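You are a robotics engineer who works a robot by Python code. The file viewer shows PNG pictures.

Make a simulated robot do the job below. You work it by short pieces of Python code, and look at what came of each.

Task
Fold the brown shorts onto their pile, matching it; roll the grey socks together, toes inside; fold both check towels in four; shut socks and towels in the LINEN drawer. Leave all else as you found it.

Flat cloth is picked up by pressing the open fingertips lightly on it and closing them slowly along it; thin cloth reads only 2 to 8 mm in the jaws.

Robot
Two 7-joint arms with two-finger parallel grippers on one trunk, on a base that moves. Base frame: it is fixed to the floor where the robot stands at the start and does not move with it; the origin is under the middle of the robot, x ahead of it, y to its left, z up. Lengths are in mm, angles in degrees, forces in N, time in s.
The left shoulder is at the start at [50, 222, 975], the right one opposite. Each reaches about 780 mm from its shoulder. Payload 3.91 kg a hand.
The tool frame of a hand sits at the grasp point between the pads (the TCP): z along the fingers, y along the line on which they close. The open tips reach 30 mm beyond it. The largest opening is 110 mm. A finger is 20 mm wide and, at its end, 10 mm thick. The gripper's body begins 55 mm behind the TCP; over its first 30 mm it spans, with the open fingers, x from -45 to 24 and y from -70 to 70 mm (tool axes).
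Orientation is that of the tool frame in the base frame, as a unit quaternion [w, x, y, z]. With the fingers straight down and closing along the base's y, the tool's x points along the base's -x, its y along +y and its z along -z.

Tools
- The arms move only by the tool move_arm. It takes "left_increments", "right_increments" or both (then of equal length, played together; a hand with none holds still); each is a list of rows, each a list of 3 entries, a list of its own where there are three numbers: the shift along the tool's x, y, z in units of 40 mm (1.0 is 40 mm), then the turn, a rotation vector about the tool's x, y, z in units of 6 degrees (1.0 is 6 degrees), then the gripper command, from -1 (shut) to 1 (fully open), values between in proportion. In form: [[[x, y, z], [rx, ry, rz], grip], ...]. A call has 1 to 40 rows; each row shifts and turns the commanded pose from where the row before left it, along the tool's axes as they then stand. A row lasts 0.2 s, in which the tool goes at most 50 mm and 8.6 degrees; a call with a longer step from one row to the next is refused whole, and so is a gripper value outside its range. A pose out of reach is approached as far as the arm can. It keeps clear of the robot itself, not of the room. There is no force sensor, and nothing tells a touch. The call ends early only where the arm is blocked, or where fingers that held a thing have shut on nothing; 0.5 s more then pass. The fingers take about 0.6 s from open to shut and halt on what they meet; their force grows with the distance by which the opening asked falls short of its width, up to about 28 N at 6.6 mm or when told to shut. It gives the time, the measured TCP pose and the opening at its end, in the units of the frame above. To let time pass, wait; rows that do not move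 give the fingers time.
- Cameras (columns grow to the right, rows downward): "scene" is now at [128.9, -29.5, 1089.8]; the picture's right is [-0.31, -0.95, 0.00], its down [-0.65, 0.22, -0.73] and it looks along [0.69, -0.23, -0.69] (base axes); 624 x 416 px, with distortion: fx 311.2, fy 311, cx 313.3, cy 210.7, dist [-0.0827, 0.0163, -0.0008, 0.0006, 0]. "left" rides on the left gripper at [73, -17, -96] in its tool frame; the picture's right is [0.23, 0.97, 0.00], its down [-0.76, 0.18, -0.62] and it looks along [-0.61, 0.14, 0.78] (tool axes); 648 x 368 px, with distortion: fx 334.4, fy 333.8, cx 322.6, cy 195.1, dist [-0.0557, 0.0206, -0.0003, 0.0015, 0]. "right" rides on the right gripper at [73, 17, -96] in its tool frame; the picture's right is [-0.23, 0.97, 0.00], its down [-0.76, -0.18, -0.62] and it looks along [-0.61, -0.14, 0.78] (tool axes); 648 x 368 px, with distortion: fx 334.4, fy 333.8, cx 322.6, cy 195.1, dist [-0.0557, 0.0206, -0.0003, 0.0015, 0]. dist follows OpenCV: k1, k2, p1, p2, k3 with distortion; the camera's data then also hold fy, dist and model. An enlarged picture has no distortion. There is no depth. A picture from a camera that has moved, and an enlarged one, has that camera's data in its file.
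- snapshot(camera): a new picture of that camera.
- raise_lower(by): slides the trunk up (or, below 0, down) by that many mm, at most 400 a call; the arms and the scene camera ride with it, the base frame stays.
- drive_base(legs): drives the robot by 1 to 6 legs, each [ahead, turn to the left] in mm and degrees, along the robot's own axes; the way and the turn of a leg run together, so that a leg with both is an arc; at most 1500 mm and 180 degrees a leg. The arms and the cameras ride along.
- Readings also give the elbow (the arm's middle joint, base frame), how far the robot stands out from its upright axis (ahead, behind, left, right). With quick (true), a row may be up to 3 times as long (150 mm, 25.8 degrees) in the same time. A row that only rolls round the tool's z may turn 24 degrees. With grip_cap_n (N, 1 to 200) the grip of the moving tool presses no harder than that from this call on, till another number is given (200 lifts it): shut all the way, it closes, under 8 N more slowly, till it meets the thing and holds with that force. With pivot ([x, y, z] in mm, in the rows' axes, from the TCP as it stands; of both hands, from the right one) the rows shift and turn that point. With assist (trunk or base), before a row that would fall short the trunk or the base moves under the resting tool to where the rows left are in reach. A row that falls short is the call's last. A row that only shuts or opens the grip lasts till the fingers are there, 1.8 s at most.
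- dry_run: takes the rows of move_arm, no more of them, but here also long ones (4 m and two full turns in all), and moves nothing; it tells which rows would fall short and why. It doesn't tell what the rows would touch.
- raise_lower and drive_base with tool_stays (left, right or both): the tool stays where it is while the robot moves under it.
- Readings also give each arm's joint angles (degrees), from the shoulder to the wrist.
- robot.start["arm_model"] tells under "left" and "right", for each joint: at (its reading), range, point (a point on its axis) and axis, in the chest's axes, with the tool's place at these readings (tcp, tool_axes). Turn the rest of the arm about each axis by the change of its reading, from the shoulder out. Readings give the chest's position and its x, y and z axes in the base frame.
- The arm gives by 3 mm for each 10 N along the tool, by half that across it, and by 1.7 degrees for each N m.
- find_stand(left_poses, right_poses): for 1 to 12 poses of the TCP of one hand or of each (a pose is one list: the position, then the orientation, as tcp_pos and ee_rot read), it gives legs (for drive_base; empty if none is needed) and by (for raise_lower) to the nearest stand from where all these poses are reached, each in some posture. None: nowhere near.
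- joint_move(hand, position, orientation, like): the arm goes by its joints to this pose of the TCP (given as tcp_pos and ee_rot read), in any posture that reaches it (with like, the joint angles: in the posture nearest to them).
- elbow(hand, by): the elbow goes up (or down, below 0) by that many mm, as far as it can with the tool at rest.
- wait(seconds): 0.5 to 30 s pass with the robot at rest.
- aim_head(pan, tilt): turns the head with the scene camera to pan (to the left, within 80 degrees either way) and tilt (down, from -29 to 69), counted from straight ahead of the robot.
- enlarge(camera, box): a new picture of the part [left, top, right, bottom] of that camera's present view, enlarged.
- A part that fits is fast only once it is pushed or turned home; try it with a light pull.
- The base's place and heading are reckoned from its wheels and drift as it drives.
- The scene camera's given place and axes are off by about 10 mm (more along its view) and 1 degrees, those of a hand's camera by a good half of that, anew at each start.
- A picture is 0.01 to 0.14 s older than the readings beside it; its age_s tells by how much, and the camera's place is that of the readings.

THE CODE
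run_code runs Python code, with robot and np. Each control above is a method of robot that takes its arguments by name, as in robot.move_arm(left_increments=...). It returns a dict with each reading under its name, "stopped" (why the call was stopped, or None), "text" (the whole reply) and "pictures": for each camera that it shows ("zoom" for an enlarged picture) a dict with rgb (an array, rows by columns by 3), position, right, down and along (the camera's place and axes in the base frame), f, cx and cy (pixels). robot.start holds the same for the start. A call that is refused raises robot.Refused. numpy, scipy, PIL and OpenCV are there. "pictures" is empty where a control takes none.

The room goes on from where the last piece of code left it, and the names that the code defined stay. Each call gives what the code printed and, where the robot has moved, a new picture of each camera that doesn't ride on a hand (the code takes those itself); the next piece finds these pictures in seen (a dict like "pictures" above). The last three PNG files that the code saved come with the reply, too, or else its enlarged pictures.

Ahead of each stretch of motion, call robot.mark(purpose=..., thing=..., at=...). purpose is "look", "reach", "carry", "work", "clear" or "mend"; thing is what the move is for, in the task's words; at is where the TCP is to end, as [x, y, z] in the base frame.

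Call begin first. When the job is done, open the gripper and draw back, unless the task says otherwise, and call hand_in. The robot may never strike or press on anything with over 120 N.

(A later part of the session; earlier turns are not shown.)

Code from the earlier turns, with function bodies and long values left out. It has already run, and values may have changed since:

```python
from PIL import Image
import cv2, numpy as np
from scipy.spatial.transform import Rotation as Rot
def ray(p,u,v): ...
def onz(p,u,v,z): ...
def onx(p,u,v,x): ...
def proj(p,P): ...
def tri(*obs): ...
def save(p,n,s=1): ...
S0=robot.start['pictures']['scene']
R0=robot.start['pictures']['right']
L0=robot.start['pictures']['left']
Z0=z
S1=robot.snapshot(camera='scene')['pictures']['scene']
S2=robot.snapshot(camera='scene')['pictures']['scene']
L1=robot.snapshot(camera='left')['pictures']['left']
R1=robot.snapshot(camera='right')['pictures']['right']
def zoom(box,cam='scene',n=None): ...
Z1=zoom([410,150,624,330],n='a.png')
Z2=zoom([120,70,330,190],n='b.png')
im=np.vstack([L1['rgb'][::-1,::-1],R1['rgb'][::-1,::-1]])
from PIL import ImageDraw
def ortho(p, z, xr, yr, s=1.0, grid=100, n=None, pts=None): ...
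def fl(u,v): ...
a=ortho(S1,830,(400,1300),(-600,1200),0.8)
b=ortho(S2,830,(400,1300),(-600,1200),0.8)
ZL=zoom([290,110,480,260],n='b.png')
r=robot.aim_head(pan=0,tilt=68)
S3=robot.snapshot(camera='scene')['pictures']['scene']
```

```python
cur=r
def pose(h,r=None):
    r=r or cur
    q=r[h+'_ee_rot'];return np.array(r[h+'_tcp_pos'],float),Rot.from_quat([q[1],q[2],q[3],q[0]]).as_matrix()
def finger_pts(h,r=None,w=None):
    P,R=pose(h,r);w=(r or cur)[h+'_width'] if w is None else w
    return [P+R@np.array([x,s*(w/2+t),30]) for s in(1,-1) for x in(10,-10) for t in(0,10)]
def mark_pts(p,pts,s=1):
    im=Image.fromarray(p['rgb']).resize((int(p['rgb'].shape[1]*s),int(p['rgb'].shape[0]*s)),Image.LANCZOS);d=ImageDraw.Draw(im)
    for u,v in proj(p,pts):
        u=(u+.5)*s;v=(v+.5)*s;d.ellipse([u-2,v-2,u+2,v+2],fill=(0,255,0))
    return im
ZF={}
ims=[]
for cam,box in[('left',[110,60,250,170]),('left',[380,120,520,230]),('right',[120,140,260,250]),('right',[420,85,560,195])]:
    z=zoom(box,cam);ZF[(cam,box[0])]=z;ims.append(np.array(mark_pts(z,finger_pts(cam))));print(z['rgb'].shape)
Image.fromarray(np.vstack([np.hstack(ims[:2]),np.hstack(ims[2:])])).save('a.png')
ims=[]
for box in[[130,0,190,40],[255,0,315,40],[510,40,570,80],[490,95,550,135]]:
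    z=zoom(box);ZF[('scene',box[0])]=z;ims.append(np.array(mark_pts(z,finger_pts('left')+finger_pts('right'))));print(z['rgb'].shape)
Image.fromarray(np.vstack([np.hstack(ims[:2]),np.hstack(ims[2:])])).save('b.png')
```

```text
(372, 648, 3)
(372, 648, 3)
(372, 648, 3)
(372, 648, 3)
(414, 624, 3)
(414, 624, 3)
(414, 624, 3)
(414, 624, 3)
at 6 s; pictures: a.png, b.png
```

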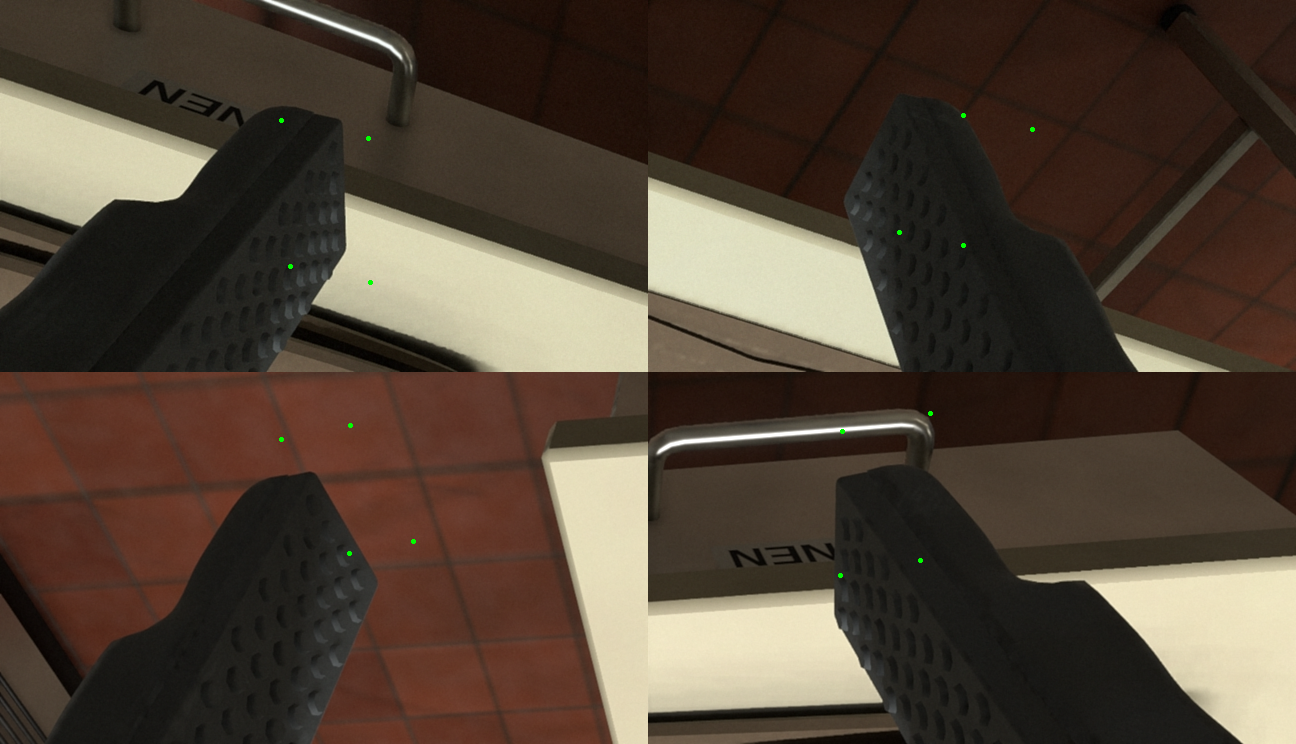

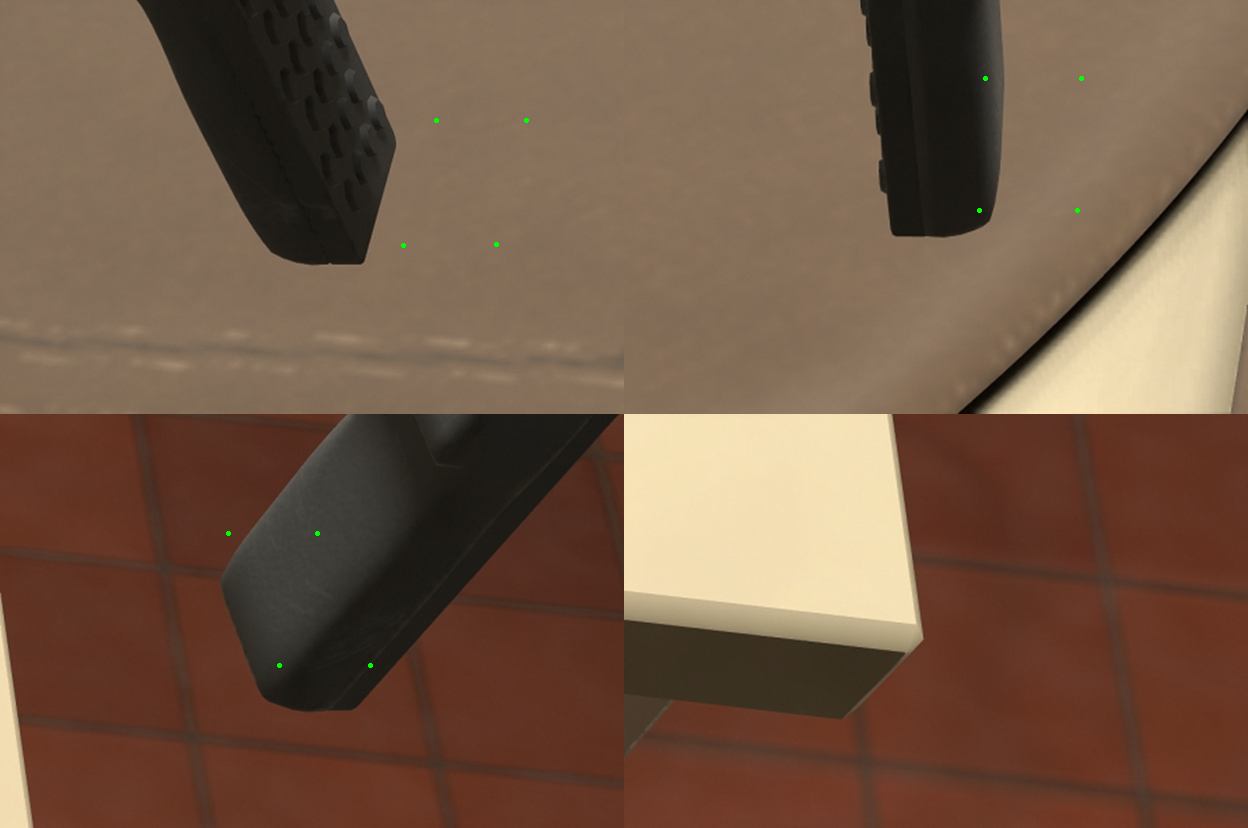

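```python
from scipy.optimize import least_squares
CAL={'scene':np.zeros(6),'left':np.zeros(6),'right':np.zeros(6)}
def fix(p,cam,c=None):
    c=CAL[cam] if c is None else c
    M=np.stack([p['right'],p['down'],p['along']],1).astype(float)
    U,_,Vt=np.linalg.svd(M);M=U@Vt
    q=dict(p);q['position']=np.array(p['position'])+M@c[:3]
    M=M@Rot.from_rotvec(np.radians(c[3:])).as_matrix()
    q['right'],q['down'],q['along']=M.T;q['raw']=p;q['cam']=cam
    return q
def tp(h,x,y,z=30,r=None):
    P,R=pose(h,r);return P+R@np.array([x,y,z])
KN=[]
for cam,key,x,y,u,v in[('left',110,9,-55.5,341,119),('left',110,-9,-55.5,346,247),('left',380,9,55.5,249,96),('left',380,-9,55.5,196,202),
   ('right',120,9,-55.5,314,100),('right',120,-9,-55.5,378,208),('right',420,9,55.5,190,107),('right',420,-9,55.5,187,242)]:
    KN.append((cam,ZF[(cam,key)],u,v,tp(cam,x,y)))
for key,h,x,y,u,v in[(130,'left',9,55.5,363,263),(130,'left',-9,55.5,397,142),(255,'left',9,-55.5,268,235),(510,'right',9,55.5,354,295)]:
    KN.append(('scene',ZF[('scene',key)],u,v,tp(h,x,y)))
KN+= [('scene',ZL,293/2,557/2,tp('left',9,55.5)),('scene',ZL,829/2,724/2,tp('left',9,-55.5)),('scene',Z1,234/2,407/2,tp('left',9,-55.5))]
s='scene'
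FE={'A':[(s,S1,834/2,468/2),(s,ZF[('scene',490)],916-624,624-414),('right',ZF[('right',120)],550,462-372)],
 'B':[(s,Z0,407,63),(s,S1,695/2,223/2),(s,Z1,1172/2,177/2),(s,S0,351,40)],
 'C':[(s,Z0,190,84),(s,S1,483/2,261/2),(s,Z1,504/2,52/2),(s,ZL,1172/2,277/2)],
 'D':[(s,S1,376/2,485/2),(s,ZL,637/2,712/2),(s,S3,543/2,122/2),('left',L1,*fl(729,362)),('right',R1,*fl(52,1121-736))],
 'E':[(s,S0,369,332),(s,S1,722/2,716/2),(s,S3,801/2,456/2),('right',R0,300,63),('right',R1,*fl(690,1388-736))],
 'F':[(s,S2,404/2,555/2),(s,S3,222/2,374/2),('left',ZF[('left',380)],1176-648,16),('left',L0,541,158)],
 'G':[(s,Z0,360,337),(s,S1,647/2,545/2),(s,S3,799/2,261/2),('left',ZF[('left',110)],127,26),('right',R1,*fl(506,1220-736)),('right',R0,435,232)],
 'H':[(s,Z0,246,351),(s,S1,543/2,561/2),(s,S3,690/2,247/2),(s,Z1,316/2,742/2),('left',ZF[('left',110)],399,120),('left',L0,9,147)],
 'I':[(s,S1,421/2,598/2),(s,Z1,28/2,646/2),(s,S3,562/2,256/2),('left',L1,*fl(715,511)),('right',ZF[('right',420)],1179-648,431-372),('left',L0,276,196)],
 'J':[(s,Z0,137,209),(s,S1,453/2,459/2),(s,Z1,262/2,429/2),(s,S3,627/2,108/2),('left',L1,*fl(849,370))]}
FZ={'E':5,'F':5}
def ba():
    names=list(FE);X0=[tri(*[(p,u,v) for c,p,u,v in FE[n]])[0] for n in names]
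    def res(x):
        C={'scene':x[:6],'left':x[6:12],'right':x[12:18]};o=[]
        for c,p,u,v,P in KN:
            q=fix(p,c,C[c]);dist=np.linalg.norm(P-q['position']);o+=list((proj(q,P)[0]-[u,v])/p['f']*dist/0.6)
        for i,n in enumerate(names):
            P=x[18+3*i:21+3*i]
            for c,p,u,v in FE[n]: o+=list((proj(fix(p,c,C[c]),P)[0]-[u,v])/p['f']*320/0.7)
            if n in FZ:o.append((P[2]-FZ[n])/5)
        o+=list(x[:6]/[7,7,12,.8,.8,.8])+list(x[6:12]/[4,4,7,.5,.5,.5])+list(x[12:18]/[4,4,7,.5,.5,.5])
        return np.array(o)
    sol=least_squares(res,np.concatenate([np.zeros(18)]+X0),loss='soft_l1')
    x=sol.x;CAL.update(scene=x[:6],left=x[6:12],right=x[12:18])
    print('rms',np.sqrt(np.mean(sol.fun**2)),'max',np.abs(sol.fun).max())
    for c in CAL:print(c,np.round(CAL[c],2).tolist())
    return {n:x[18+3*i:21+3*i] for i,n in enumerate(names)}
for n,P in ba().items():print(n,P)
```

```text
rms 9.075022031567643 max 91.59500685578932
scene [7.63, -11.88, 8.56, -0.52, 0.18, -0.09]
left [6.49, 4.23, -7.85, -0.24, -0.07, -0.39]
right [1.32, -4.52, 4.01, 0.62, 0.52, -0.08]
A [ 511.1 -414.4  823.1]
B [1149.9 -516.7  808.8]
C [1098.8 -110.9  822.4]
D [637.5  78.7 827.7]
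E [ 547.  -393.4    6.3]
F [746.3 953.    5.3]
G [ 561.9 -212.   696.4]
H [436.8 -64.2 848.5]
I [601.   71.4 648.6]
J [632.9  -8.5 850.7]
at 6 s; pictures: none, as the robot has not moved
```

```python
FE['H']=FE['H'][:-1];FE['G'].append(('left',L0,9,147))
PTS=ba()
for n,P in PTS.items():print(n,P,[np.round((proj(fix(p,c),P)[0]-[u,v])/p['f']*320,1).tolist() for c,p,u,v in FE[n]])
print([np.round((proj(fix(p,c),P)[0]-[u,v])/p['f']*np.linalg.norm(P-p['position']),1).tolist() for c,p,u,v,P in KN])
```

```text
rms 0.7419154254065661 max 2.888319453683013
scene [8.36, -9.53, 9.41, -0.12, 0.11, -0.15]
left [6.36, 2.81, -8.68, -0.76, -0.04, -0.33]
right [1.49, -5.61, 4.06, 0.18, 0.46, -0.02]
A [ 514.6 -416.1  821.8] [[-0.0, -0.6], [-0.2, -0.2], [-0.2, -0.4]]
B [1146.3 -512.4  815.5] [[-0.4, 0.0], [-0.1, -0.6], [-0.3, 0.3], [2.0, -0.1]]
C [1103.  -109.5  825.3] [[-0.4, 0.1], [0.2, -0.1], [0.2, 0.5], [0.0, -0.4]]
D [641.8  79.4 827.1] [[-0.1, 0.5], [0.2, 0.2], [-0.2, -0.1], [0.0, -0.2], [0.0, 0.6]]
E [ 554.7 -395.3    5.9] [[-0.2, 0.1], [-0.0, 0.4], [-0.1, 0.0], [-0.8, 0.4], [0.5, -0.0]]
F [756.2 960.1   5.1] [[-0.1, 0.8], [0.1, -0.3], [0.3, 0.2], [-0.1, 0.0]]
G [ 565.7 -212.3  695.3] [[0.3, 0.6], [0.1, -0.4], [-0.3, -0.6], [-0.3, -0.1], [0.1, 0.6], [0.2, -0.9], [-0.0, 0.2]]
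H [583.2 -83.4 695.2] [[-0.4, 0.6], [0.2, -0.5], [-0.3, -0.1], [0.1, -0.1], [-0.3, -0.2]]
I [606.6  72.3 646.2] [[0.9, 0.2], [0.3, 0.2], [0.7, -0.3], [1.5, 1.4], [0.1, -0.5], [0.0, 0.1]]
J [637.3  -8.2 849.7] [[-0.4, 0.9], [-0.4, -1.2], [0.3, 0.5], [-0.0, -0.6], [-0.3, -0.3]]
[[0.1, 0.6], [-0.1, -0.1], [-0.0, 0.0], [0.2, -0.8], [0.2, 0.3], [-0.2, -0.1], [-0.1, 0.3], [0.1, -0.4], [0.7, -0.5], [0.4, 0.1], [-0.1, -0.6], [-0.5, -0.8], [1.0, 1.1], [-0.5, 0.4], [-0.5, 0.9]]
at 6 s; pictures: none, as the robot has not moved
```

```python
ZT=820.
f=lambda p:fix(p,'scene')
A=onz(f(ZF[('scene',490)]),292,210,ZT);Bq=onz(f(Z1),1172/2,177/2,ZT);Lf=onz(f(Z2),84/2,490/2,ZT);Lb=onz(f(Z2),803/2,163/2,ZT)
print(A,Bq,Lf,Lb,np.degrees(np.arctan2(*(Lf-A)[:2])),np.linalg.norm(Lf-A),np.degrees(np.arctan2((Bq-A)[1],(Bq-A)[0])),np.linalg.norm(Bq-A))
TO=A[:2].copy();TH=-np.arctan2(*(Lf-A)[:2])
def RT(): return Rot.from_euler('z',TH).as_matrix()
def W(u,v=None,h=None):
    q=np.array(u,float) if v is None else np.array([u,v,h],float)
    return q@RT().T+np.array([TO[0],TO[1],ZT])
def T(P): return (np.array(P,float)-np.array([TO[0],TO[1],ZT]))@RT()
def tortho(p,h,ur,vr,s=1.0,grid=50,n=None,pts=None):
    us=np.arange(ur[1],ur[0],-1/s);vs=np.arange(vr[1],vr[0],-1/s)
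    U,V=np.meshgrid(us,vs,indexing='ij')
    P=W(np.stack([U.ravel(),V.ravel(),np.full(U.size,h)],1))
    uv=proj(p,P).astype(np.float32);D=P-p['position']
    dep=D@p['along'];lat=np.hypot(D@p['right'],D@p['down'])
    uv[(dep<=0)|(lat>1.6*dep)]=-10
    im=Image.fromarray(cv2.remap(p['rgb'],uv[:,0].reshape(U.shape),uv[:,1].reshape(U.shape),cv2.INTER_CUBIC))
    d=ImageDraw.Draw(im,'RGBA')
    if grid:
        for x in range(int(np.ceil(ur[0]/grid))*grid,int(ur[1]),grid):
            v=(ur[1]-x)*s;d.line([(0,v),(im.width,v)],fill=(0,120,255,70));d.text((2,v-11),str(x),fill=(0,0,255,255))
        for y in range(int(np.ceil(vr[0]/grid))*grid,int(vr[1]),grid):
            u=(vr[1]-y)*s;d.line([(u,0),(u,im.height)],fill=(0,120,255,70));d.text((u+2,2),str(y),fill=(0,0,255,255))
    for q in (pts if pts is not None else []):
        u=(vr[1]-q[1])*s;v=(ur[1]-q[0])*s;d.ellipse([u-3,v-3,u+3,v+3],outline=(0,255,0,255),width=2)
    if n: im.save(n)
    return im
def cat(ims,n,ax=1):
    a=[np.array(i) if not isinstance(i,dict) else i['rgb'] for i in ims]
    m=max(x.shape[1-ax] for x in a)
    a=[np.pad(x,((0,m-x.shape[0]),(0,0),(0,0)) if ax==1 else ((0,0),(0,m-x.shape[1]),(0,0))) for x in a]
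    Image.fromarray(np.concatenate(a,ax)).save(n)
cat([tortho(f(Z1),30,(0,400),(50,480),1.7),tortho(f(Z0),30,(0,400),(50,480),1.7)],'a.png')
cat([tortho(f(S1),3,(-50,680),(-50,1450),0.9,100),tortho(f(S2),3,(-50,680),(-50,1450),0.9,100)],'b.png',0)
print(T([0,0,0]),np.degrees(TH),{n:T(P) for n,P in PTS.items()})
```

```text
[ 515.7 -418.   820. ] [1139.6 -508.8  820. ] [715.4 991.8 820. ] [1336.1  901.4  820. ] 8.061093419688946 1423.8162244591108 -8.281511028732067 630.4418756002749
[-569.2  341.5 -820. ] -8.061093419688946 {'A': array([-1.3,  1.7,  1.8]), 'B': array([637.6,  -5.1,  -4.5]), 'C': array([538.3, 387.8,   5.3]), 'D': array([ 55. , 510.2,   7.1]), 'E': array([  35.5,   27.9, -814.1]), 'F': array([  44.9, 1398.2, -814.9]), 'G': array([  20.7,  210.6, -124.7]), 'H': array([  19.9,  340.7, -124.8]), 'I': array([  21.3,  498.2, -173.8]), 'J': array([ 62.9, 422.7,  29.7])}
at 6 s; pictures: a.png, b.png
```

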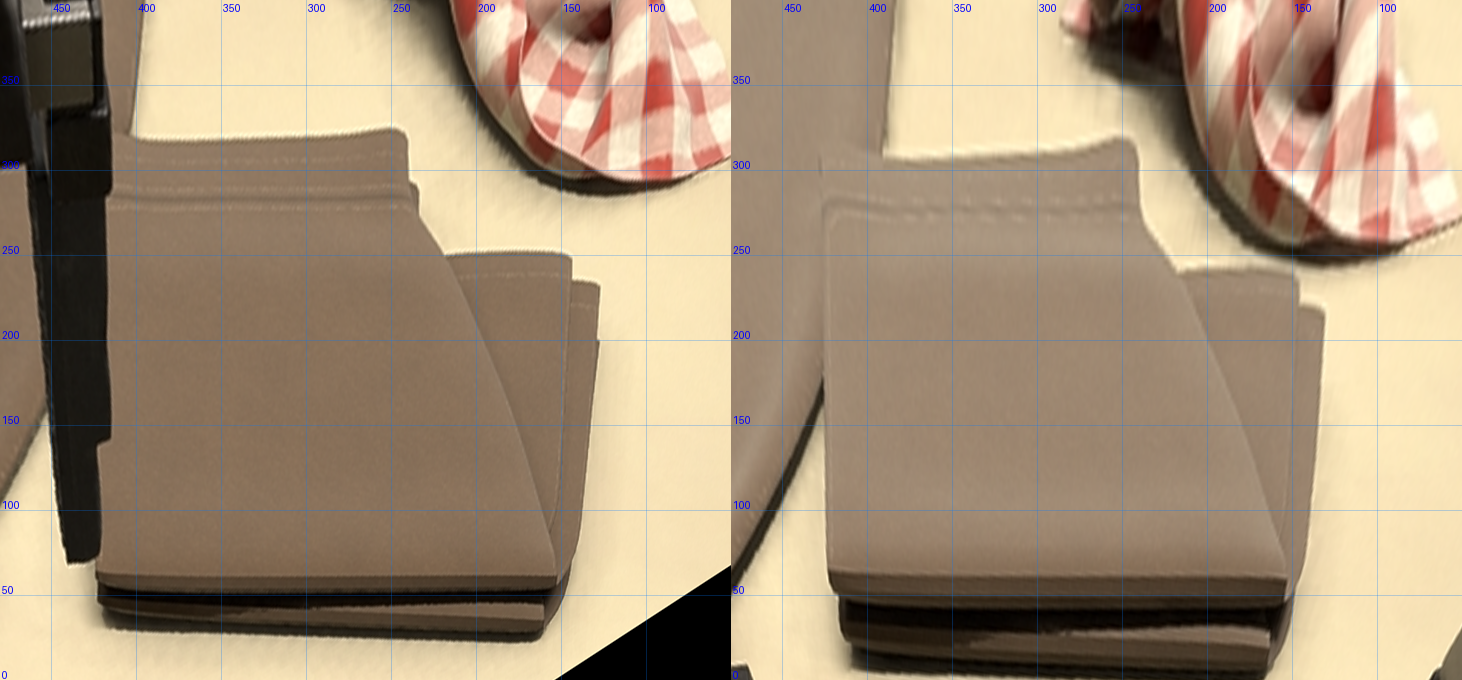

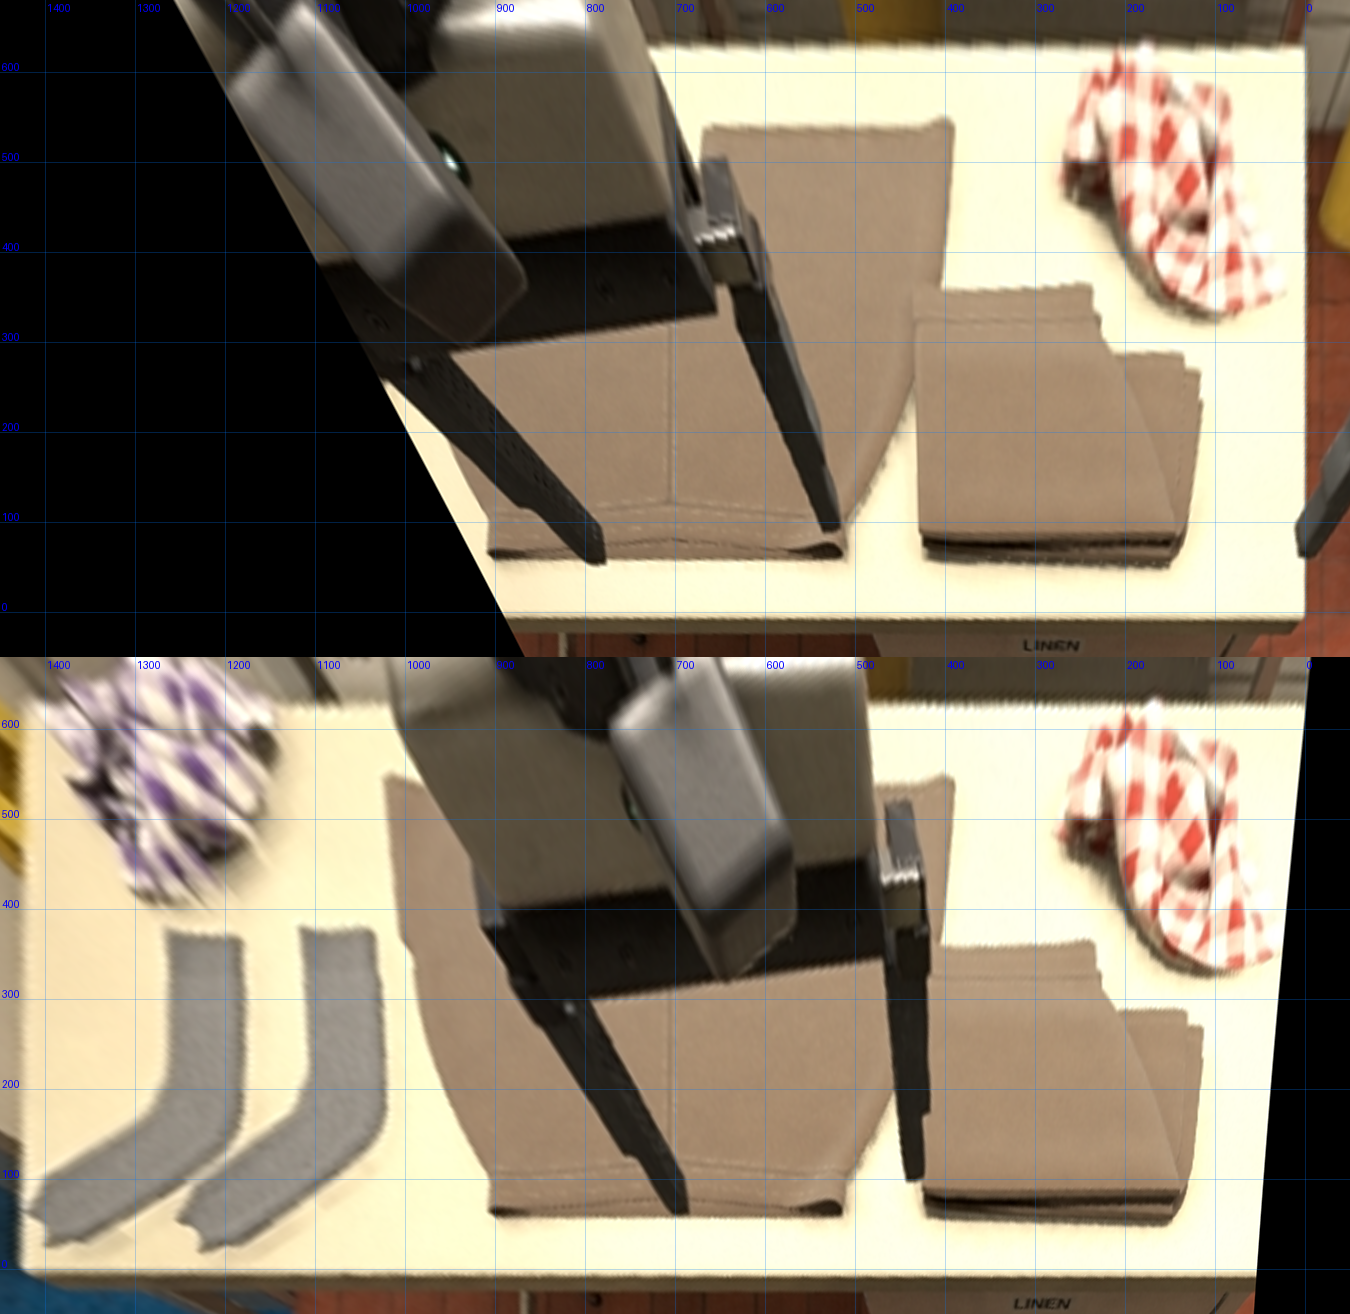

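```python
AM=robot.start['arm_model']
def fk(h,q,full=False):
    m=AM[h];R=np.eye(3);t=np.zeros(3);pts=[];axs=[]
    for i in range(7):
        a=np.array(m['axis'][i]);a=a/np.linalg.norm(a);p=np.array(m['point'][i])
        pts.append(R@p+t);axs.append(R@a)
        Ri=Rot.from_rotvec(a*np.radians(q[i]-m['at'][i])).as_matrix()
        t=R@(p-Ri@p)+t;R=R@Ri
    P=R@np.array(m['tcp'])+t;Rt=R@np.array(m['tool_axes']).T
    return (P,Rt,np.array(pts),np.array(axs)) if full else (P,Rt)
for h in AM: print(h,fk(h,cur[h+'_joint angles'])[0]+cur['chest position'],cur[h+'_tcp_pos'])
LIM=np.array(AM['left']['range'])
def ik(h,P,R,q0,it=80):
    q=np.array(q0,float);mid=LIM.mean(1);half=(LIM[:,1]-LIM[:,0])/2
    for k in range(it):
        p,r,pts,axs=fk(h,q,True)
        e=np.concatenate([P-p,200*Rot.from_matrix(R@r.T).as_rotvec()])
        J=np.vstack([np.cross(axs,p-pts).T,200*axs.T])
        Ji=J.T@np.linalg.inv(J@J.T+100*np.eye(6))
        g=-((q-mid)/half)**5*0.3
        dq=Ji@e+(np.eye(7)-np.linalg.pinv(J)@J)@g*(k<it-15)
        dq*=min(1,0.3/np.abs(dq).max().clip(1e-9))
        q=np.clip(q+np.degrees(dq),LIM[:,0]+2,LIM[:,1]-2)
    p,r,pts,axs=fk(h,q,True)
    return q,np.linalg.norm(P-p),np.degrees(np.linalg.norm(Rot.from_matrix(R@r.T).as_rotvec())),pts
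def Rz(a): return Rot.from_euler('z',a,degrees=True).as_matrix()
DOWN=np.array([[-1.,0,0],[0,1,0],[0,0,-1]])
def ori(yaw=0,pitch=0,roll=0):
    # table frame. yaw 0: camera on the near side, jaws along v. pitch>0: fingers lean away from the camera side. roll>0: fingers lean to tool +y
    return Rz(yaw)@Rot.from_euler('x',roll,degrees=True).as_matrix()@Rot.from_euler('y',-pitch,degrees=True).as_matrix()@DOWN
def reach(h,stand,P,R,q0=None):
    u,v,hd,zc=stand;M=Rz(hd)
    Pc=M.T@(np.array(P,float)-[u,v,zc-ZT]);Rc=M.T@R
    best=None
    for s in ([q0] if q0 is not None else [])+[AM[h]['at'],[40,60,0,90,0,0,0],[60,40,-40,90,-60,60,0],[20,80,40,90,60,-60,0]]:
        q,e,a,pts=ik(h,Pc,Rc,s)
        if best is None or e+3*a<best[1]+3*best[2]-0.5: best=(q,e,a,pts@M.T+[u,v,zc-ZT])
        if best[1]<1 and best[2]<.5:break
    return best
def show(h,stand,P,R,q0=None):
    q,e,a,pts=reach(h,stand,P,R,q0);print(h,np.array(P),'q',np.round(q),'err %.0f %.0f'%(e,a),'sh',np.round(pts[1]),'el',np.round(pts[3]),'wr',np.round(pts[5]));return q
print(ori(0,30,0)[:,2],ori(0,0,30)[:,2])
for st,st2 in [((-200,720,80,1100),(-261,375,80,1100)),((-330,980,-60,1100),(-190,738,-60,1100)),((-200,1200,-85,1100),(-165,800,-85,1100))]:
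    far,near=('right','left') if st[2]>0 else ('left','right')
    print(st)
    a=show(far,st,[515,1000,28],ori(0,20,0));b=show(near,st,[80,885,30],ori(0,0,0))
    show(far,st2,[515,414,28],ori(0,20,0),a);show(near,st2,[80,529,30],ori(0,0,0),b)
```

```text
left [ 396.1   78.9 1132.3] [395.9, 79.0, 1132.0]
right [ 365.8 -295.1 1111.6] [365.9, -294.9, 1111.8]
[ 0.5  0.  -0.9] [ 0.   0.5 -0.9]
(-200, 720, 80, 1100)
right [ 515 1000   28] q [ -48.  116.    5.   69.  -75.   49. -107.] err 0 0 sh [ 28. 731. 280.] el [310. 793. 352.] wr [ 450. 1000.  207.]
left [ 80 885  30] q [  78.  -21.  -95.   75. -100.   89. -151.] err 109 12 sh [-410.  808.  280.] el [-241. 1046.  221.] wr [ 40. 981. 202.]
right [515 414  28] q [  37.  111.  -81.   75.  -75.   42. -134.] err 0 0 sh [-33. 386. 280.] el [238. 285. 354.] wr [450. 414. 207.]
left [ 80 529  30] q [  76.  -21.  -94.   63. -102.   90. -154.] err 204 22 sh [-471.  463.  280.] el [-302.  699.  211.] wr [-15. 696. 183.]
(-330, 980, -60, 1100)
left [ 515 1000   28] q [  73.   72.  -82.   36.  -95.   63. -154.] err 0 0 sh [-113. 1048.  280.] el [ 181. 1094.  250.] wr [ 450. 1000.  207.]
right [ 80 885  30] q [ 77. -21. -91.  50.  77. -90.  32.] err 205 21 sh [-497.  826.  280.] el [-257.  660.  217.] wr [ 27. 699. 188.]
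left [515 414  28] q [  83.   29.  -94.   24. -103.   71. -120.] err 0 0 sh [ 27. 806. 280.] el [271. 637. 247.] wr [450. 414. 207.]
right [ 80 529  30] q [ 86.  -9. -97.  89.  86. -83.  39.] err 0 0 sh [-357.  584.  280.] el [-155.  365.  255.] wr [ 80. 529. 220.]
(-200, 1200, -85, 1100)
left [ 515 1000   28] q [  43.  104.  -71.   84.  -97.   58. -106.] err 0 0 sh [  26. 1170.  280.] el [ 315. 1227.  324.] wr [ 450. 1000.  207.]
right [ 80 885  30] q [  75.  -21.  -86.   51. -108.   92.  170.] err 122 4 sh [-417. 1131.  280.] el [-269.  881.  211.] wr [  7. 797. 199.]
left [515 414  28] q [  77.   70.  -87.   58. -109.   75. -104.] err 0 0 sh [ 61. 770. 280.] el [343. 678. 255.] wr [450. 414. 207.]
right [ 80 529  30] q [  49.  -21.  -66.   71. -143.  113.  170.] err 97 6 sh [-382.  731.  280.] el [-240.  533.  108.] wr [ 33. 472. 176.]
at 6 s; pictures: none, as the robot has not moved
```

```python
print(cur['robot x, y, heading'], cur['chest position'])
def rodb(a,t):
    K=np.array([[0,-a[2],a[1]],[a[2],0,-a[0]],[-a[1],a[0],0]])
    return np.eye(3)+np.sin(t)[:,None,None]*K+(1-np.cos(t))[:,None,None]*(K@K)
def fkb(h,Q):
    m=AM[h];n=len(Q);R=np.tile(np.eye(3),(n,1,1));t=np.zeros((n,3));pts=[];axs=[]
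    for i in range(7):
        a=np.array(m['axis'][i]);a=a/np.linalg.norm(a);p=np.array(m['point'][i])
        pts.append(R@p+t);axs.append(R@a)
        Ri=rodb(a,np.radians(Q[:,i]-m['at'][i]))
        t=np.einsum('nij,nj->ni',R,p-Ri@p)+t;R=R@Ri
    return R@np.array(m['tcp'])+t,R@np.array(m['tool_axes']).T,np.stack(pts,1),np.stack(axs,1)
def ikb(h,P,R,Q,it=60,margin=3):
    Q=np.array(Q,float);mid=LIM.mean(1);half=(LIM[:,1]-LIM[:,0])/2
    for k in range(it+1):
        p,r,pts,axs=fkb(h,Q)
        w=Rot.from_matrix(R@r.transpose(0,2,1)).as_rotvec()
        e=np.concatenate([P-p,200*w],1)
        if k==it:break
        J=np.concatenate([np.cross(axs,p[:,None]-pts),200*axs],2).transpose(0,2,1)
        for rep in range(2):
            Ji=J.transpose(0,2,1)@np.linalg.inv(J@J.transpose(0,2,1)+150*np.eye(6))
            dq=np.einsum('nij,nj->ni',Ji,e)
            if k<it-12: dq+=np.einsum('nij,nj->ni',np.eye(7)-Ji@J,-((Q-mid)/half)**7*0.2)
            blk=((Q<=LIM[:,0]+margin)&(dq<0))|((Q>=LIM[:,1]-margin)&(dq>0))
            J=J*(~blk)[:,None,:]
        dq*=np.minimum(1,0.3/np.abs(dq).max(1).clip(1e-9))[:,None]
        Q=np.clip(Q+np.degrees(dq),LIM[:,0]+margin,LIM[:,1]-margin)
    return Q,np.linalg.norm(P-p,axis=1),np.degrees(np.linalg.norm(w,axis=1)),pts
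rng=np.random.default_rng(0)
def reach(h,stand,P,R,q0=None):
    u,v,hd,zc=stand;M=Rz(hd);o=np.array([u,v,zc-ZT])
    Pc=M.T@(np.array(P,float)-o);Rc=M.T@R
    s0=np.array(q0 if q0 is not None else AM[h]['at'],float)
    Q=np.vstack([s0,np.clip(s0+rng.normal(0,35,(15,7)),LIM[:,0],LIM[:,1])])
    Q,e,a,pts=ikb(h,Pc,Rc,Q)
    i=np.argmin(e+3*a+0.004*np.abs(Q-s0).sum(1))
    return Q[i],e[i],a[i],pts[i]@M.T+o
for st,st2 in [((-180,680,0,1080),(-180,680,-30,1080)),((-180,680,-12,1080),(-180,680,-12,1080))]:
    print(st,st2)
    a=show('left',st,[490,1000,26],ori(10,30,0));b=show('right',st,[85,885,28],ori(0,0,20))
    a=show('left',st,[490,680,290],ori(-10,40,0),a);b=show('right',st,[85,690,205],ori(0,0,15),b)
    a=show('left',st2,[490,680,290],ori(-10,40,0),a);b=show('right',st2,[85,690,205],ori(0,0,15),b)
    show('left',st2,[490,420,40],ori(-25,35,0),a);show('right',st2,[85,529,45],ori(0,0,20),b)
```

```text
[-1.7, 0.2, -0.0] [0.0, -0.0, 1225.0]
(-180, 680, 0, 1080) (-180, 680, -30, 1080)
left [ 490 1000   26] q [  86.   36.  -97.   55. -105.   55. -143.] err 0 0 sh [-130.  902.  260.] el [ 122. 1060.  239.] wr [396. 984. 191.]
right [ 85 885  28] q [  77.  -12.  -91.   95. -108.   74.  -72.] err 0 0 sh [-130.  458.  260.] el [150. 539. 197.] wr [ 85. 820. 207.]
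left [490 680 290] q [ 111.   -2.  -95.   38.  -93.   69. -147.] err 0 0 sh [-130.  902.  260.] el [148. 872. 365.] wr [370. 701. 436.]
right [ 85 690 205] q [108.  23. -78. 124. -69.  81. -76.] err 0 0 sh [-130.  458.  260.] el [136. 359. 352.] wr [ 85. 641. 389.]
left [490 680 290] q [ 115.   51.  -93.   86. -108.   84. -127.] err 0 0 sh [-26. 847. 260.] el [244. 944. 344.] wr [370. 701. 436.]
right [ 85 690 205] q [ 112.   -4.  -82.  102.  -64.   77. -102.] err 0 0 sh [-248.  463.  260.] el [  9. 363. 374.] wr [ 85. 641. 389.]
left [490 420  40] q [  86.    5.  -98.   37. -111.   55. -134.] err 0 0 sh [-26. 847. 260.] el [236. 706. 235.] wr [391. 466. 196.]
right [ 85 529  45] q [  79.   28.  -87.  118.  -89.   76. -121.] err 0 0 sh [-248.  463.  260.] el [-75. 224. 211.] wr [ 85. 464. 224.]
(-180, 680, -12, 1080) (-180, 680, -12, 1080)
left [ 490 1000   26] q [  84.   59.  -94.   73. -111.   57. -136.] err 0 0 sh [-85. 887. 260.] el [ 133. 1090.  239.] wr [396. 984. 191.]
right [ 85 885  28] q [  83.  -20.  -97.   89. -100.   66.  -78.] err 23 4 sh [-177.  452.  260.] el [112. 514. 223.] wr [ 95. 801. 199.]
left [490 680 290] q [ 112.   21.  -93.   62. -102.   74. -135.] err 0 0 sh [-85. 887. 260.] el [193. 918. 364.] wr [370. 701. 436.]
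right [ 85 690 205] q [109.  12. -80. 115. -68.  79. -86.] err 0 0 sh [-177.  452.  260.] el [ 86. 354. 359.] wr [ 85. 641. 389.]
left [490 680 290] q [ 112.   21.  -93.   62. -102.   74. -135.] err 0 0 sh [-85. 887. 260.] el [193. 918. 364.] wr [370. 701. 436.]
right [ 85 690 205] q [109.  12. -80. 115. -68.  79. -86.] err 0 0 sh [-177.  452.  260.] el [ 86. 354. 359.] wr [ 85. 641. 389.]
left [490 420  40] q [  84.  -15. -105.   23. -102.   46. -142.] err 64 4 sh [-85. 887. 260.] el [169. 734. 226.] wr [366. 529. 178.]
right [ 85 529  45] q [  73.   50.  -80.  134.  -94.   76. -110.] err 0 0 sh [-177.  452.  260.] el [-29. 200. 203.] wr [ 85. 464. 224.]
at 6 s; pictures: none, as the robot has not moved
```

```python
from scipy.interpolate import PchipInterpolator
from scipy.spatial.transform import Slerp
CMD={};GRIP={'left':110.,'right':110.}
def sync(h=None):
    for k in ([h] if h else ['left','right']): CMD[k]=pose(k)
def tpose(h):
    P,R=pose(h);return T(P),RT().T@R
def tcmd(h): return T(CMD[h][0]),RT().T@CMD[h][1]
def stand():
    x,y,a=cur['robot x, y, heading'];p=T([x,y,0]);return (round(p[0],1),round(p[1],1),round(a-np.degrees(TH),1),cur['chest position'][2])
def ypr(R):
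    M=R@DOWN.T;y,r,p=Rot.from_matrix(M).as_euler('ZXY',degrees=True);return np.array([y,-p,r])
def status():
    print('t',cur['time_s'],'stand',[float(x) for x in stand()],'stopped:',cur['stopped'])
    for h in('left','right'):
        P,R=tpose(h);print(' ',h,P,'ypr',ypr(R),'w',cur[h+'_width'],'cmd-meas',tcmd(h)[0]-P,'q',np.round(cur[h+'_joint angles']),'el',T(cur[h+'_elbow']))
def upd(r,s=True):
    global cur;cur=r
    if s: sync()
    return r
def plan(L=None,R=None,v=42,w=7.5,nmin=2,ramp=1.5,gv=30):
    hs={h:x for h,x in(('left',L),('right',R)) if x is not None}
    n=len(next(iter(hs.values())));D={}
    for h,ws in hs.items():
        assert len(ws)==n
        P,Rm=tcmd(h);Ps=[P];Rs=[Rm];Gs=[GRIP[h]]
        for wp in ws:
            wp=tuple(wp)+(None,)*(3-len(wp))
            Ps.append(Ps[-1] if wp[0] is None else np.array(wp[0],float));Rs.append(Rs[-1] if wp[1] is None else wp[1]);Gs.append(Gs[-1] if wp[2] is None else wp[2])
        D[h]=(np.array(Ps),Rot.from_matrix(np.array(Rs)),np.array(Gs,float))
    d=np.full(n,1e-3);vv=np.broadcast_to(v,(n,))
    for Ps,Rs,Gs in D.values():
        d=np.maximum.reduce([d,np.linalg.norm(np.diff(Ps,axis=0),axis=1)/vv,np.degrees((Rs[:-1].inv()*Rs[1:]).magnitude())/w,np.abs(np.diff(Gs))/gv])
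    s=np.concatenate([[0],np.cumsum(d)]);N=max(nmin,int(np.ceil(s[-1]+ramp)))
    while True:
        k=np.arange(N)+.5;sp=np.minimum(1,np.minimum(k,N-k)/max(ramp,1e-3));t=np.clip(np.concatenate([[0],np.cumsum(sp)])/sp.sum()*s[-1],0,s[-1])
        out={};ok=True
        for h,(Ps,Rs,Gs) in D.items():
            p=W(PchipInterpolator(s,Ps)(t));r=RT()@Slerp(s,Rs)(t).as_matrix();g=np.interp(t,s,Gs);rows=[]
            for i in range(N):
                dp=r[i].T@(p[i+1]-p[i]);dr=Rot.from_matrix(r[i].T@r[i+1]).as_rotvec(degrees=True)
                if np.linalg.norm(dp)>49 or np.linalg.norm(dr)>8.5: ok=False
                rows.append([(dp/40).tolist(),(dr/6).tolist(),float(np.clip(g[i+1]/55-1,-1,1))])
            out[h]=(rows,p,r,g)
        if ok: return out
        N+=1
def dry(out):
    return robot.dry_run(**{h+'_increments':o[0][:40] for h,o in out.items()})
def run(out,**kw):
    N=len(next(iter(out.values()))[0])
    nc=int(np.ceil(N/40));b=np.linspace(0,N,nc+1).round().astype(int)
    for a,e in zip(b[:-1],b[1:]):
        r=robot.move_arm(**{h+'_increments':o[0][a:e] for h,o in out.items()},**kw);upd(r,False)
        for h,o in out.items(): CMD[h]=(o[1][e],o[2][e]);GRIP[h]=o[3][e]
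        if r['stopped']: print('STOPPED',r['stopped']);sync();return False
    return True
def go(L=None,R=None,kw={},**k): return run(plan(L,R,**k),**kw)
def mark(p,t,at): robot.mark(purpose=p,thing=t,at=[round(float(x)) for x in W(at)])
def snap(cam='scene'): return fix(robot.snapshot(camera=cam)['pictures'][cam],cam)
def zm(box,cam='scene'): return fix(robot.enlarge(camera=cam,box=[int(b) for b in box])['pictures']['zoom'],cam)
def hit(p,u,v,h=0): return T(onz(p,u,v,ZT+h))
def arcs(legs,st=None):
    x,y,a=(st or stand())[:3];a=np.radians(a)
    for d,t in legs:
        t=np.radians(t);c=d*np.sinc(t/2/np.pi);x+=c*np.cos(a+t/2);y+=c*np.sin(a+t/2);a+=t
    return np.array([x,y,np.degrees(a)])
upd(cur)
goal=np.array([-180,680,0])
sol=least_squares(lambda x:np.append(arcs([(x[0],x[1]),(x[2],x[3])])-goal,0.2*(x[0]-x[2])),[280,60,280,-60]).x
legs=[[float(sol[0]),float(sol[1])],[float(sol[2]),float(sol[3])]];print(legs)
mark('reach','brown shorts',[220,760,310])
upd(robot.aim_head(pan=0,tilt=52))
upd(robot.drive_base(legs=legs));status()
S4=snap();save(S4,'a.png',2)
tortho(S4,2,(-50,680),(250,1300),1.2,50,n='b.png')
```

```text
[[277.4714822782398, 69.60031522403344], [277.4714822782398, -77.70031522403345]]
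t 14.6 stand [-165.5, 679.3, -2.0, 1225.0] stopped: None
  left [230.7 744.7 311.9] ypr [-2. -0.  0.] w 109.9 cmd-meas [0. 0. 0.] q [ 109.   30.  -94.  106.  -73.   91. -105.] el [ 149.4 1022.   490. ]
  right [187.6 371.4 292. ] ypr [-2.  -0.   0.1] w 109.9 cmd-meas [0. 0. 0.] q [ -20.  132.   18.  119.  -57.   66. -144.] el [-44.4 237.1 590. ]
at 15 s; pictures: scene, a.png, b.png
```

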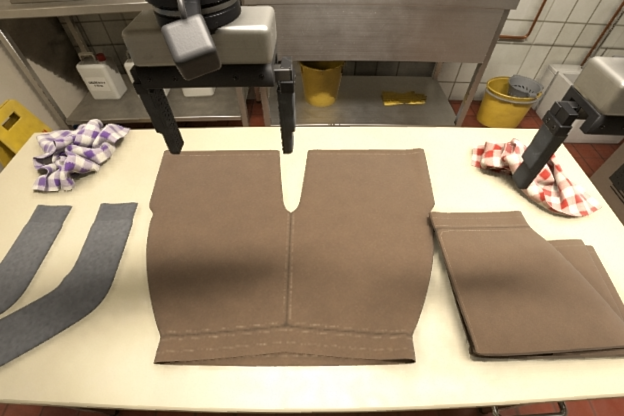

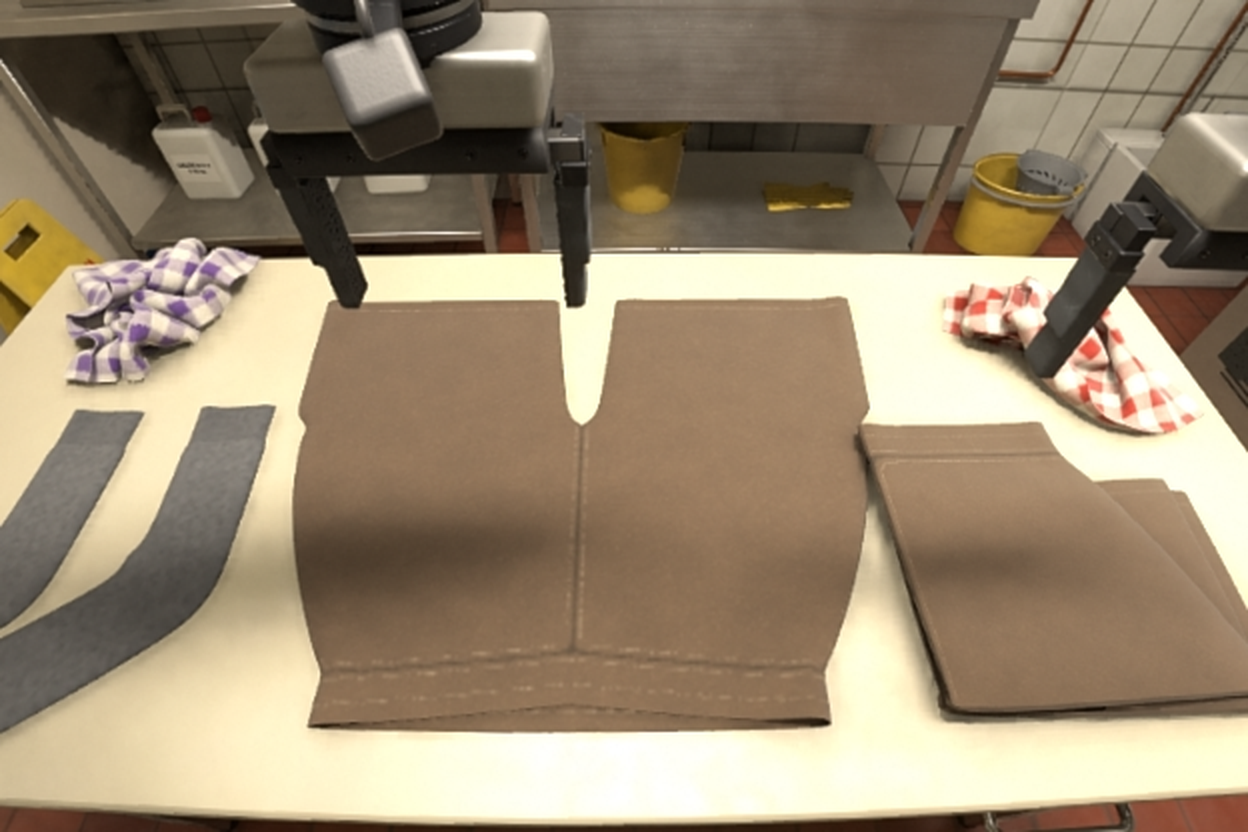

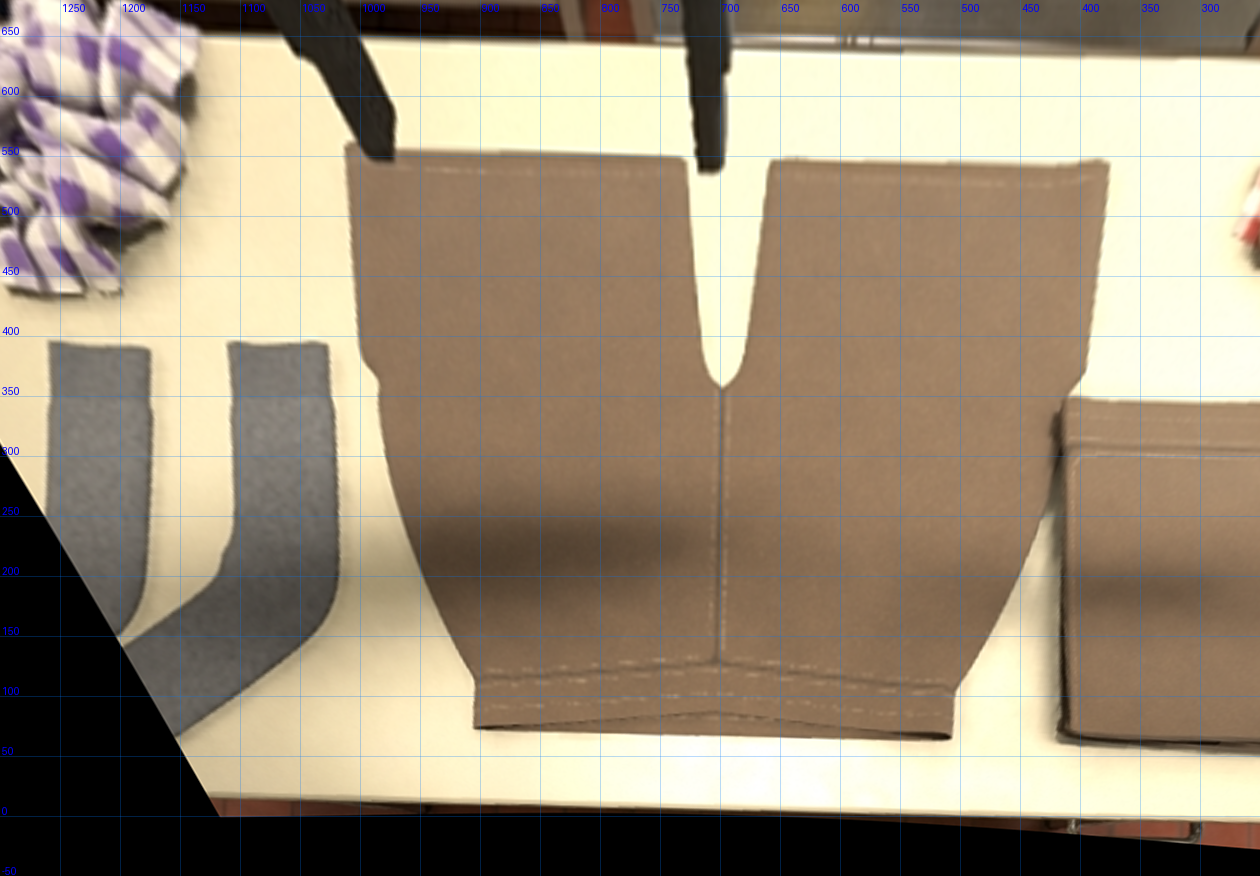

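```python
def rereg(obs,true,dth):
    global TO,TH
    Pw=W(obs[0],obs[1],0);TH=TH+np.radians(dth);TO=Pw[:2]-(RT()@np.array([true[0],true[1],0]))[:2]
rereg((2,420),(0,422),-1.33)
print(stand())
for n,(u,v) in dict(wl=(309,726),wr=(831,724),hl=(329,301),hr=(846,297),cr=(581,426),wc=(573,730),fe1=(100,808),fe2=(900,815),be1=(300,255),be2=(1100,256)).items(): print(n,hit(S4,u/2-.25,v/2-.25,3))
def tcp_for(tip,R):
    # TCP so that the lowest edge of the fingertips is at tip
    x=R[:,0];return np.array(tip,float)-30*R[:,2]+9*x*np.sign(x[2])*min(1,abs(x[2])/0.15)
u0,v0,h0,_=stand()
for hd in(0,6,10,14):
    st=(u0,v0,hd,1060);print(st)
    R_=ori(3,33,0);show('left',st,tcp_for([505,1000,0],R_),R_);show('right',st,[92,892,30],ori(0,0,0))
    show('left',st,[480,720,290],ori(-10,45,0))
```

```text
(np.float64(-173.5), np.float64(677.3), np.float64(-0.7), 1225.0)
wl [ 60.1 907.4   3. ]
wr [ 60.3 510.9   3. ]
hl [ 543.  1026.9    3. ]
hr [543.5 390.9   3. ]
cr [346.6 708.8   3. ]
wc [ 59.7 705.7   3. ]
fe1 [  -1.4 1049.3    3. ]
fe2 [ -2.8 472.9   3. ]
be1 [ 636.8 1095.1    3. ]
be2 [634.6   8.1   3. ]
(np.float64(-173.5), np.float64(677.3), 0, 1060)
left [496.2 999.5  30.1] q [  87.   40.  -96.   60. -104.   53. -151.] err 0 0 sh [-124.  900.  240.] el [ 118. 1074.  226.] wr [393. 994. 189.]
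right [ 92 892  30] q [ 95. -20. -99.  82. -83.  78. -73.] err 33 7 sh [-124.  455.  240.] el [149. 576. 261.] wr [114. 859. 216.]
left [480 720 290] q [ 113.   12.  -93.   59. -100.   67. -139.] err 0 0 sh [-124.  900.  240.] el [149. 941. 355.] wr [348. 743. 424.]
(np.float64(-173.5), np.float64(677.3), 6, 1060)
left [496.2 999.5  30.1] q [  87.   27.  -95.   49. -101.   52. -157.] err 0 0 sh [-147.  904.  240.] el [ 112. 1051.  222.] wr [393. 994. 189.]
right [ 92 892  30] q [-63. 144.  64. 135. -86.  31. -82.] err 194 37 sh [-101.  462.  240.] el [143. 326. 346.] wr [125. 594. 242.]
left [480 720 290] q [ 113.    1.  -93.   48.  -96.   65. -145.] err 0 0 sh [-147.  904.  240.] el [129. 918. 353.] wr [348. 743. 424.]
(np.float64(-173.5), np.float64(677.3), 10, 1060)
left [496.2 999.5  30.1] q [  86.   18.  -94.   39.  -98.   52. -162.] err 0 0 sh [-163.  905.  240.] el [ 108. 1029.  220.] wr [393. 994. 189.]
right [ 92 892  30] q [ 92. -16. -96.  84. -87.  84. -70.] err 0 0 sh [-86. 467. 240.] el [173. 616. 249.] wr [ 92. 892. 220.]
left [480 720 290] q [ 113.   -7.  -94.   38.  -92.   63. -150.] err 0 0 sh [-163.  905.  240.] el [114. 896. 351.] wr [348. 743. 424.]
(np.float64(-173.5), np.float64(677.3), 14, 1060)
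left [496.2 999.5  30.1] q [  87.    8.  -98.   28.  -91.   51. -169.] err 1 0 sh [-179.  905.  240.] el [104. 999. 220.] wr [391. 993. 189.]
right [ 92 892  30] q [-63. 144.  63. 133. -85.  35. -75.] err 164 33 sh [-71. 474. 240.] el [189. 373. 346.] wr [144. 638. 241.]
left [480 720 290] q [ 111.  -17.  -90.   25.  -91.   63. -159.] err 0 0 sh [-179.  905.  240.] el [ 99. 864. 341.] wr [348. 743. 424.]
at 15 s; pictures: none, as the robot has not moved
```

```python
mark('reach','brown shorts',[210,810,147])
upd(robot.drive_base(legs=[[0,9.5]]))
upd(robot.raise_lower(by=-160));status()
RL=ori(3,33,0);RR=ori(0,0,0)
tipL=np.array([505,1009,0.]);tipR=np.array([88,891,0.])
pl=plan(L=[([380,960,135],ori(3,20,0),80),(tcp_for(tipL+[0,0,35],RL),RL,54)],R=[([130,700,125],RR,80),(tcp_for(tipR+[0,0,35],RR),RR,54)])
print(len(pl['left'][0]));print(dry(pl)['text'])
```

```text
t 18.4 stand [-177.5, 678.9, 8.8, 1065.6] stopped: None
  left [203.5 816.6 152.9] ypr [ 8.8 -0.   0. ] w 109.9 cmd-meas [0. 0. 0.] q [ 109.   30.  -94.  105.  -73.   91. -105.] el [  71.2 1072.7  331. ]
  right [231.6 442.  132.8] ypr [ 8.8 -0.   0.1] w 109.9 cmd-meas [0. 0. 0.] q [ -20.  132.   18.  119.  -57.   66. -144.] el [ 29.2 266.1 431. ]
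13
right hand would fall short: row 7, 8, 9, 10, 11, 12, 13 (row 7: joint 1, 2 at its end (1 is at the shoulder); short by 43.0 mm and 1.0 degrees; another posture of the arm reaches the last pose; with assist the robot looks for a place from which the rows are in reach)
at 18 s; pictures: scene
```

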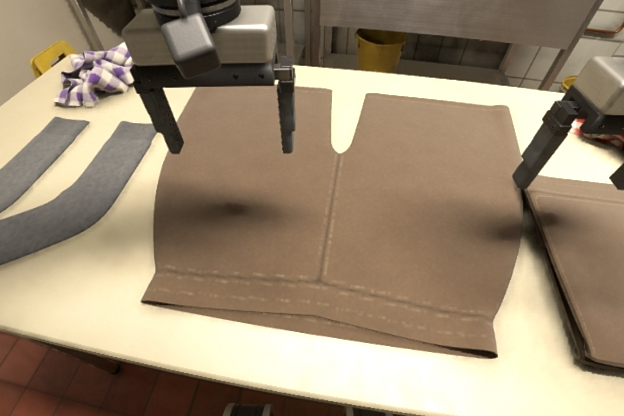

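```python
def jmove(h,P,R,like=None):
    q=Rot.from_matrix(RT()@R).as_quat()
    kw=dict(like=[float(x) for x in like]) if like is not None else {}
    r=robot.joint_move(hand=h,position=[float(x) for x in W(P)],orientation=[float(q[3]),float(q[0]),float(q[1]),float(q[2])],**kw)
    upd(r,False);sync(h);return r
def hands(n='h.png',cams=('left','right'),s=1.4,pts=None):
    ps={c:snap(c) for c in cams}
    ims=[np.array(mark_pts(p,[W(q) for q in pts],s) if pts else Image.fromarray(p['rgb']).resize((int(648*s),int(368*s)),Image.LANCZOS))[::-1,::-1] for p in ps.values()]
    cat(ims,n,0);return ps
S5=snap()
mark('reach','brown shorts, left hem corner',tcp_for(tipL+[0,0,35],RL))
go(L=[([380,950,135],ori(3,20,0),80),(tcp_for(tipL+[0,0,35],RL),RL,54)])
mark('reach','brown shorts, left waist corner',[88,870,115])
jmove('right',[88,870,115],RR,like=[95,-10,-95,88,-85,85,-72]);status()
S6=snap();tortho(S6,2,(-50,680),(350,1250),1.2,50,n='b.png',pts=[tipL,tipR])
H=hands(pts=[tipL,tipR])
```

```text
Traceback (most recent call last):
  File "code16", line 15, in <module>
    jmove('right',[88,870,115],RR,like=[95,-10,-95,88,-85,85,-72]);status()
    ~~~~~^^^^^^^^^^^^^^^^^^^^^^^^^^^^^^^^^^^^^^^^^^^^^^^^^^^^^^^^^
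  File "code16", line 5, in jmove
    r=robot.joint_move(hand=h,position=[float(x) for x in W(P)],orientation=[float(q[3]),float(q[0]),float(q[1]),float(q[2])],**kw)
Refused: it found no way there; nothing moved
at 21 s; pictures: scene
```

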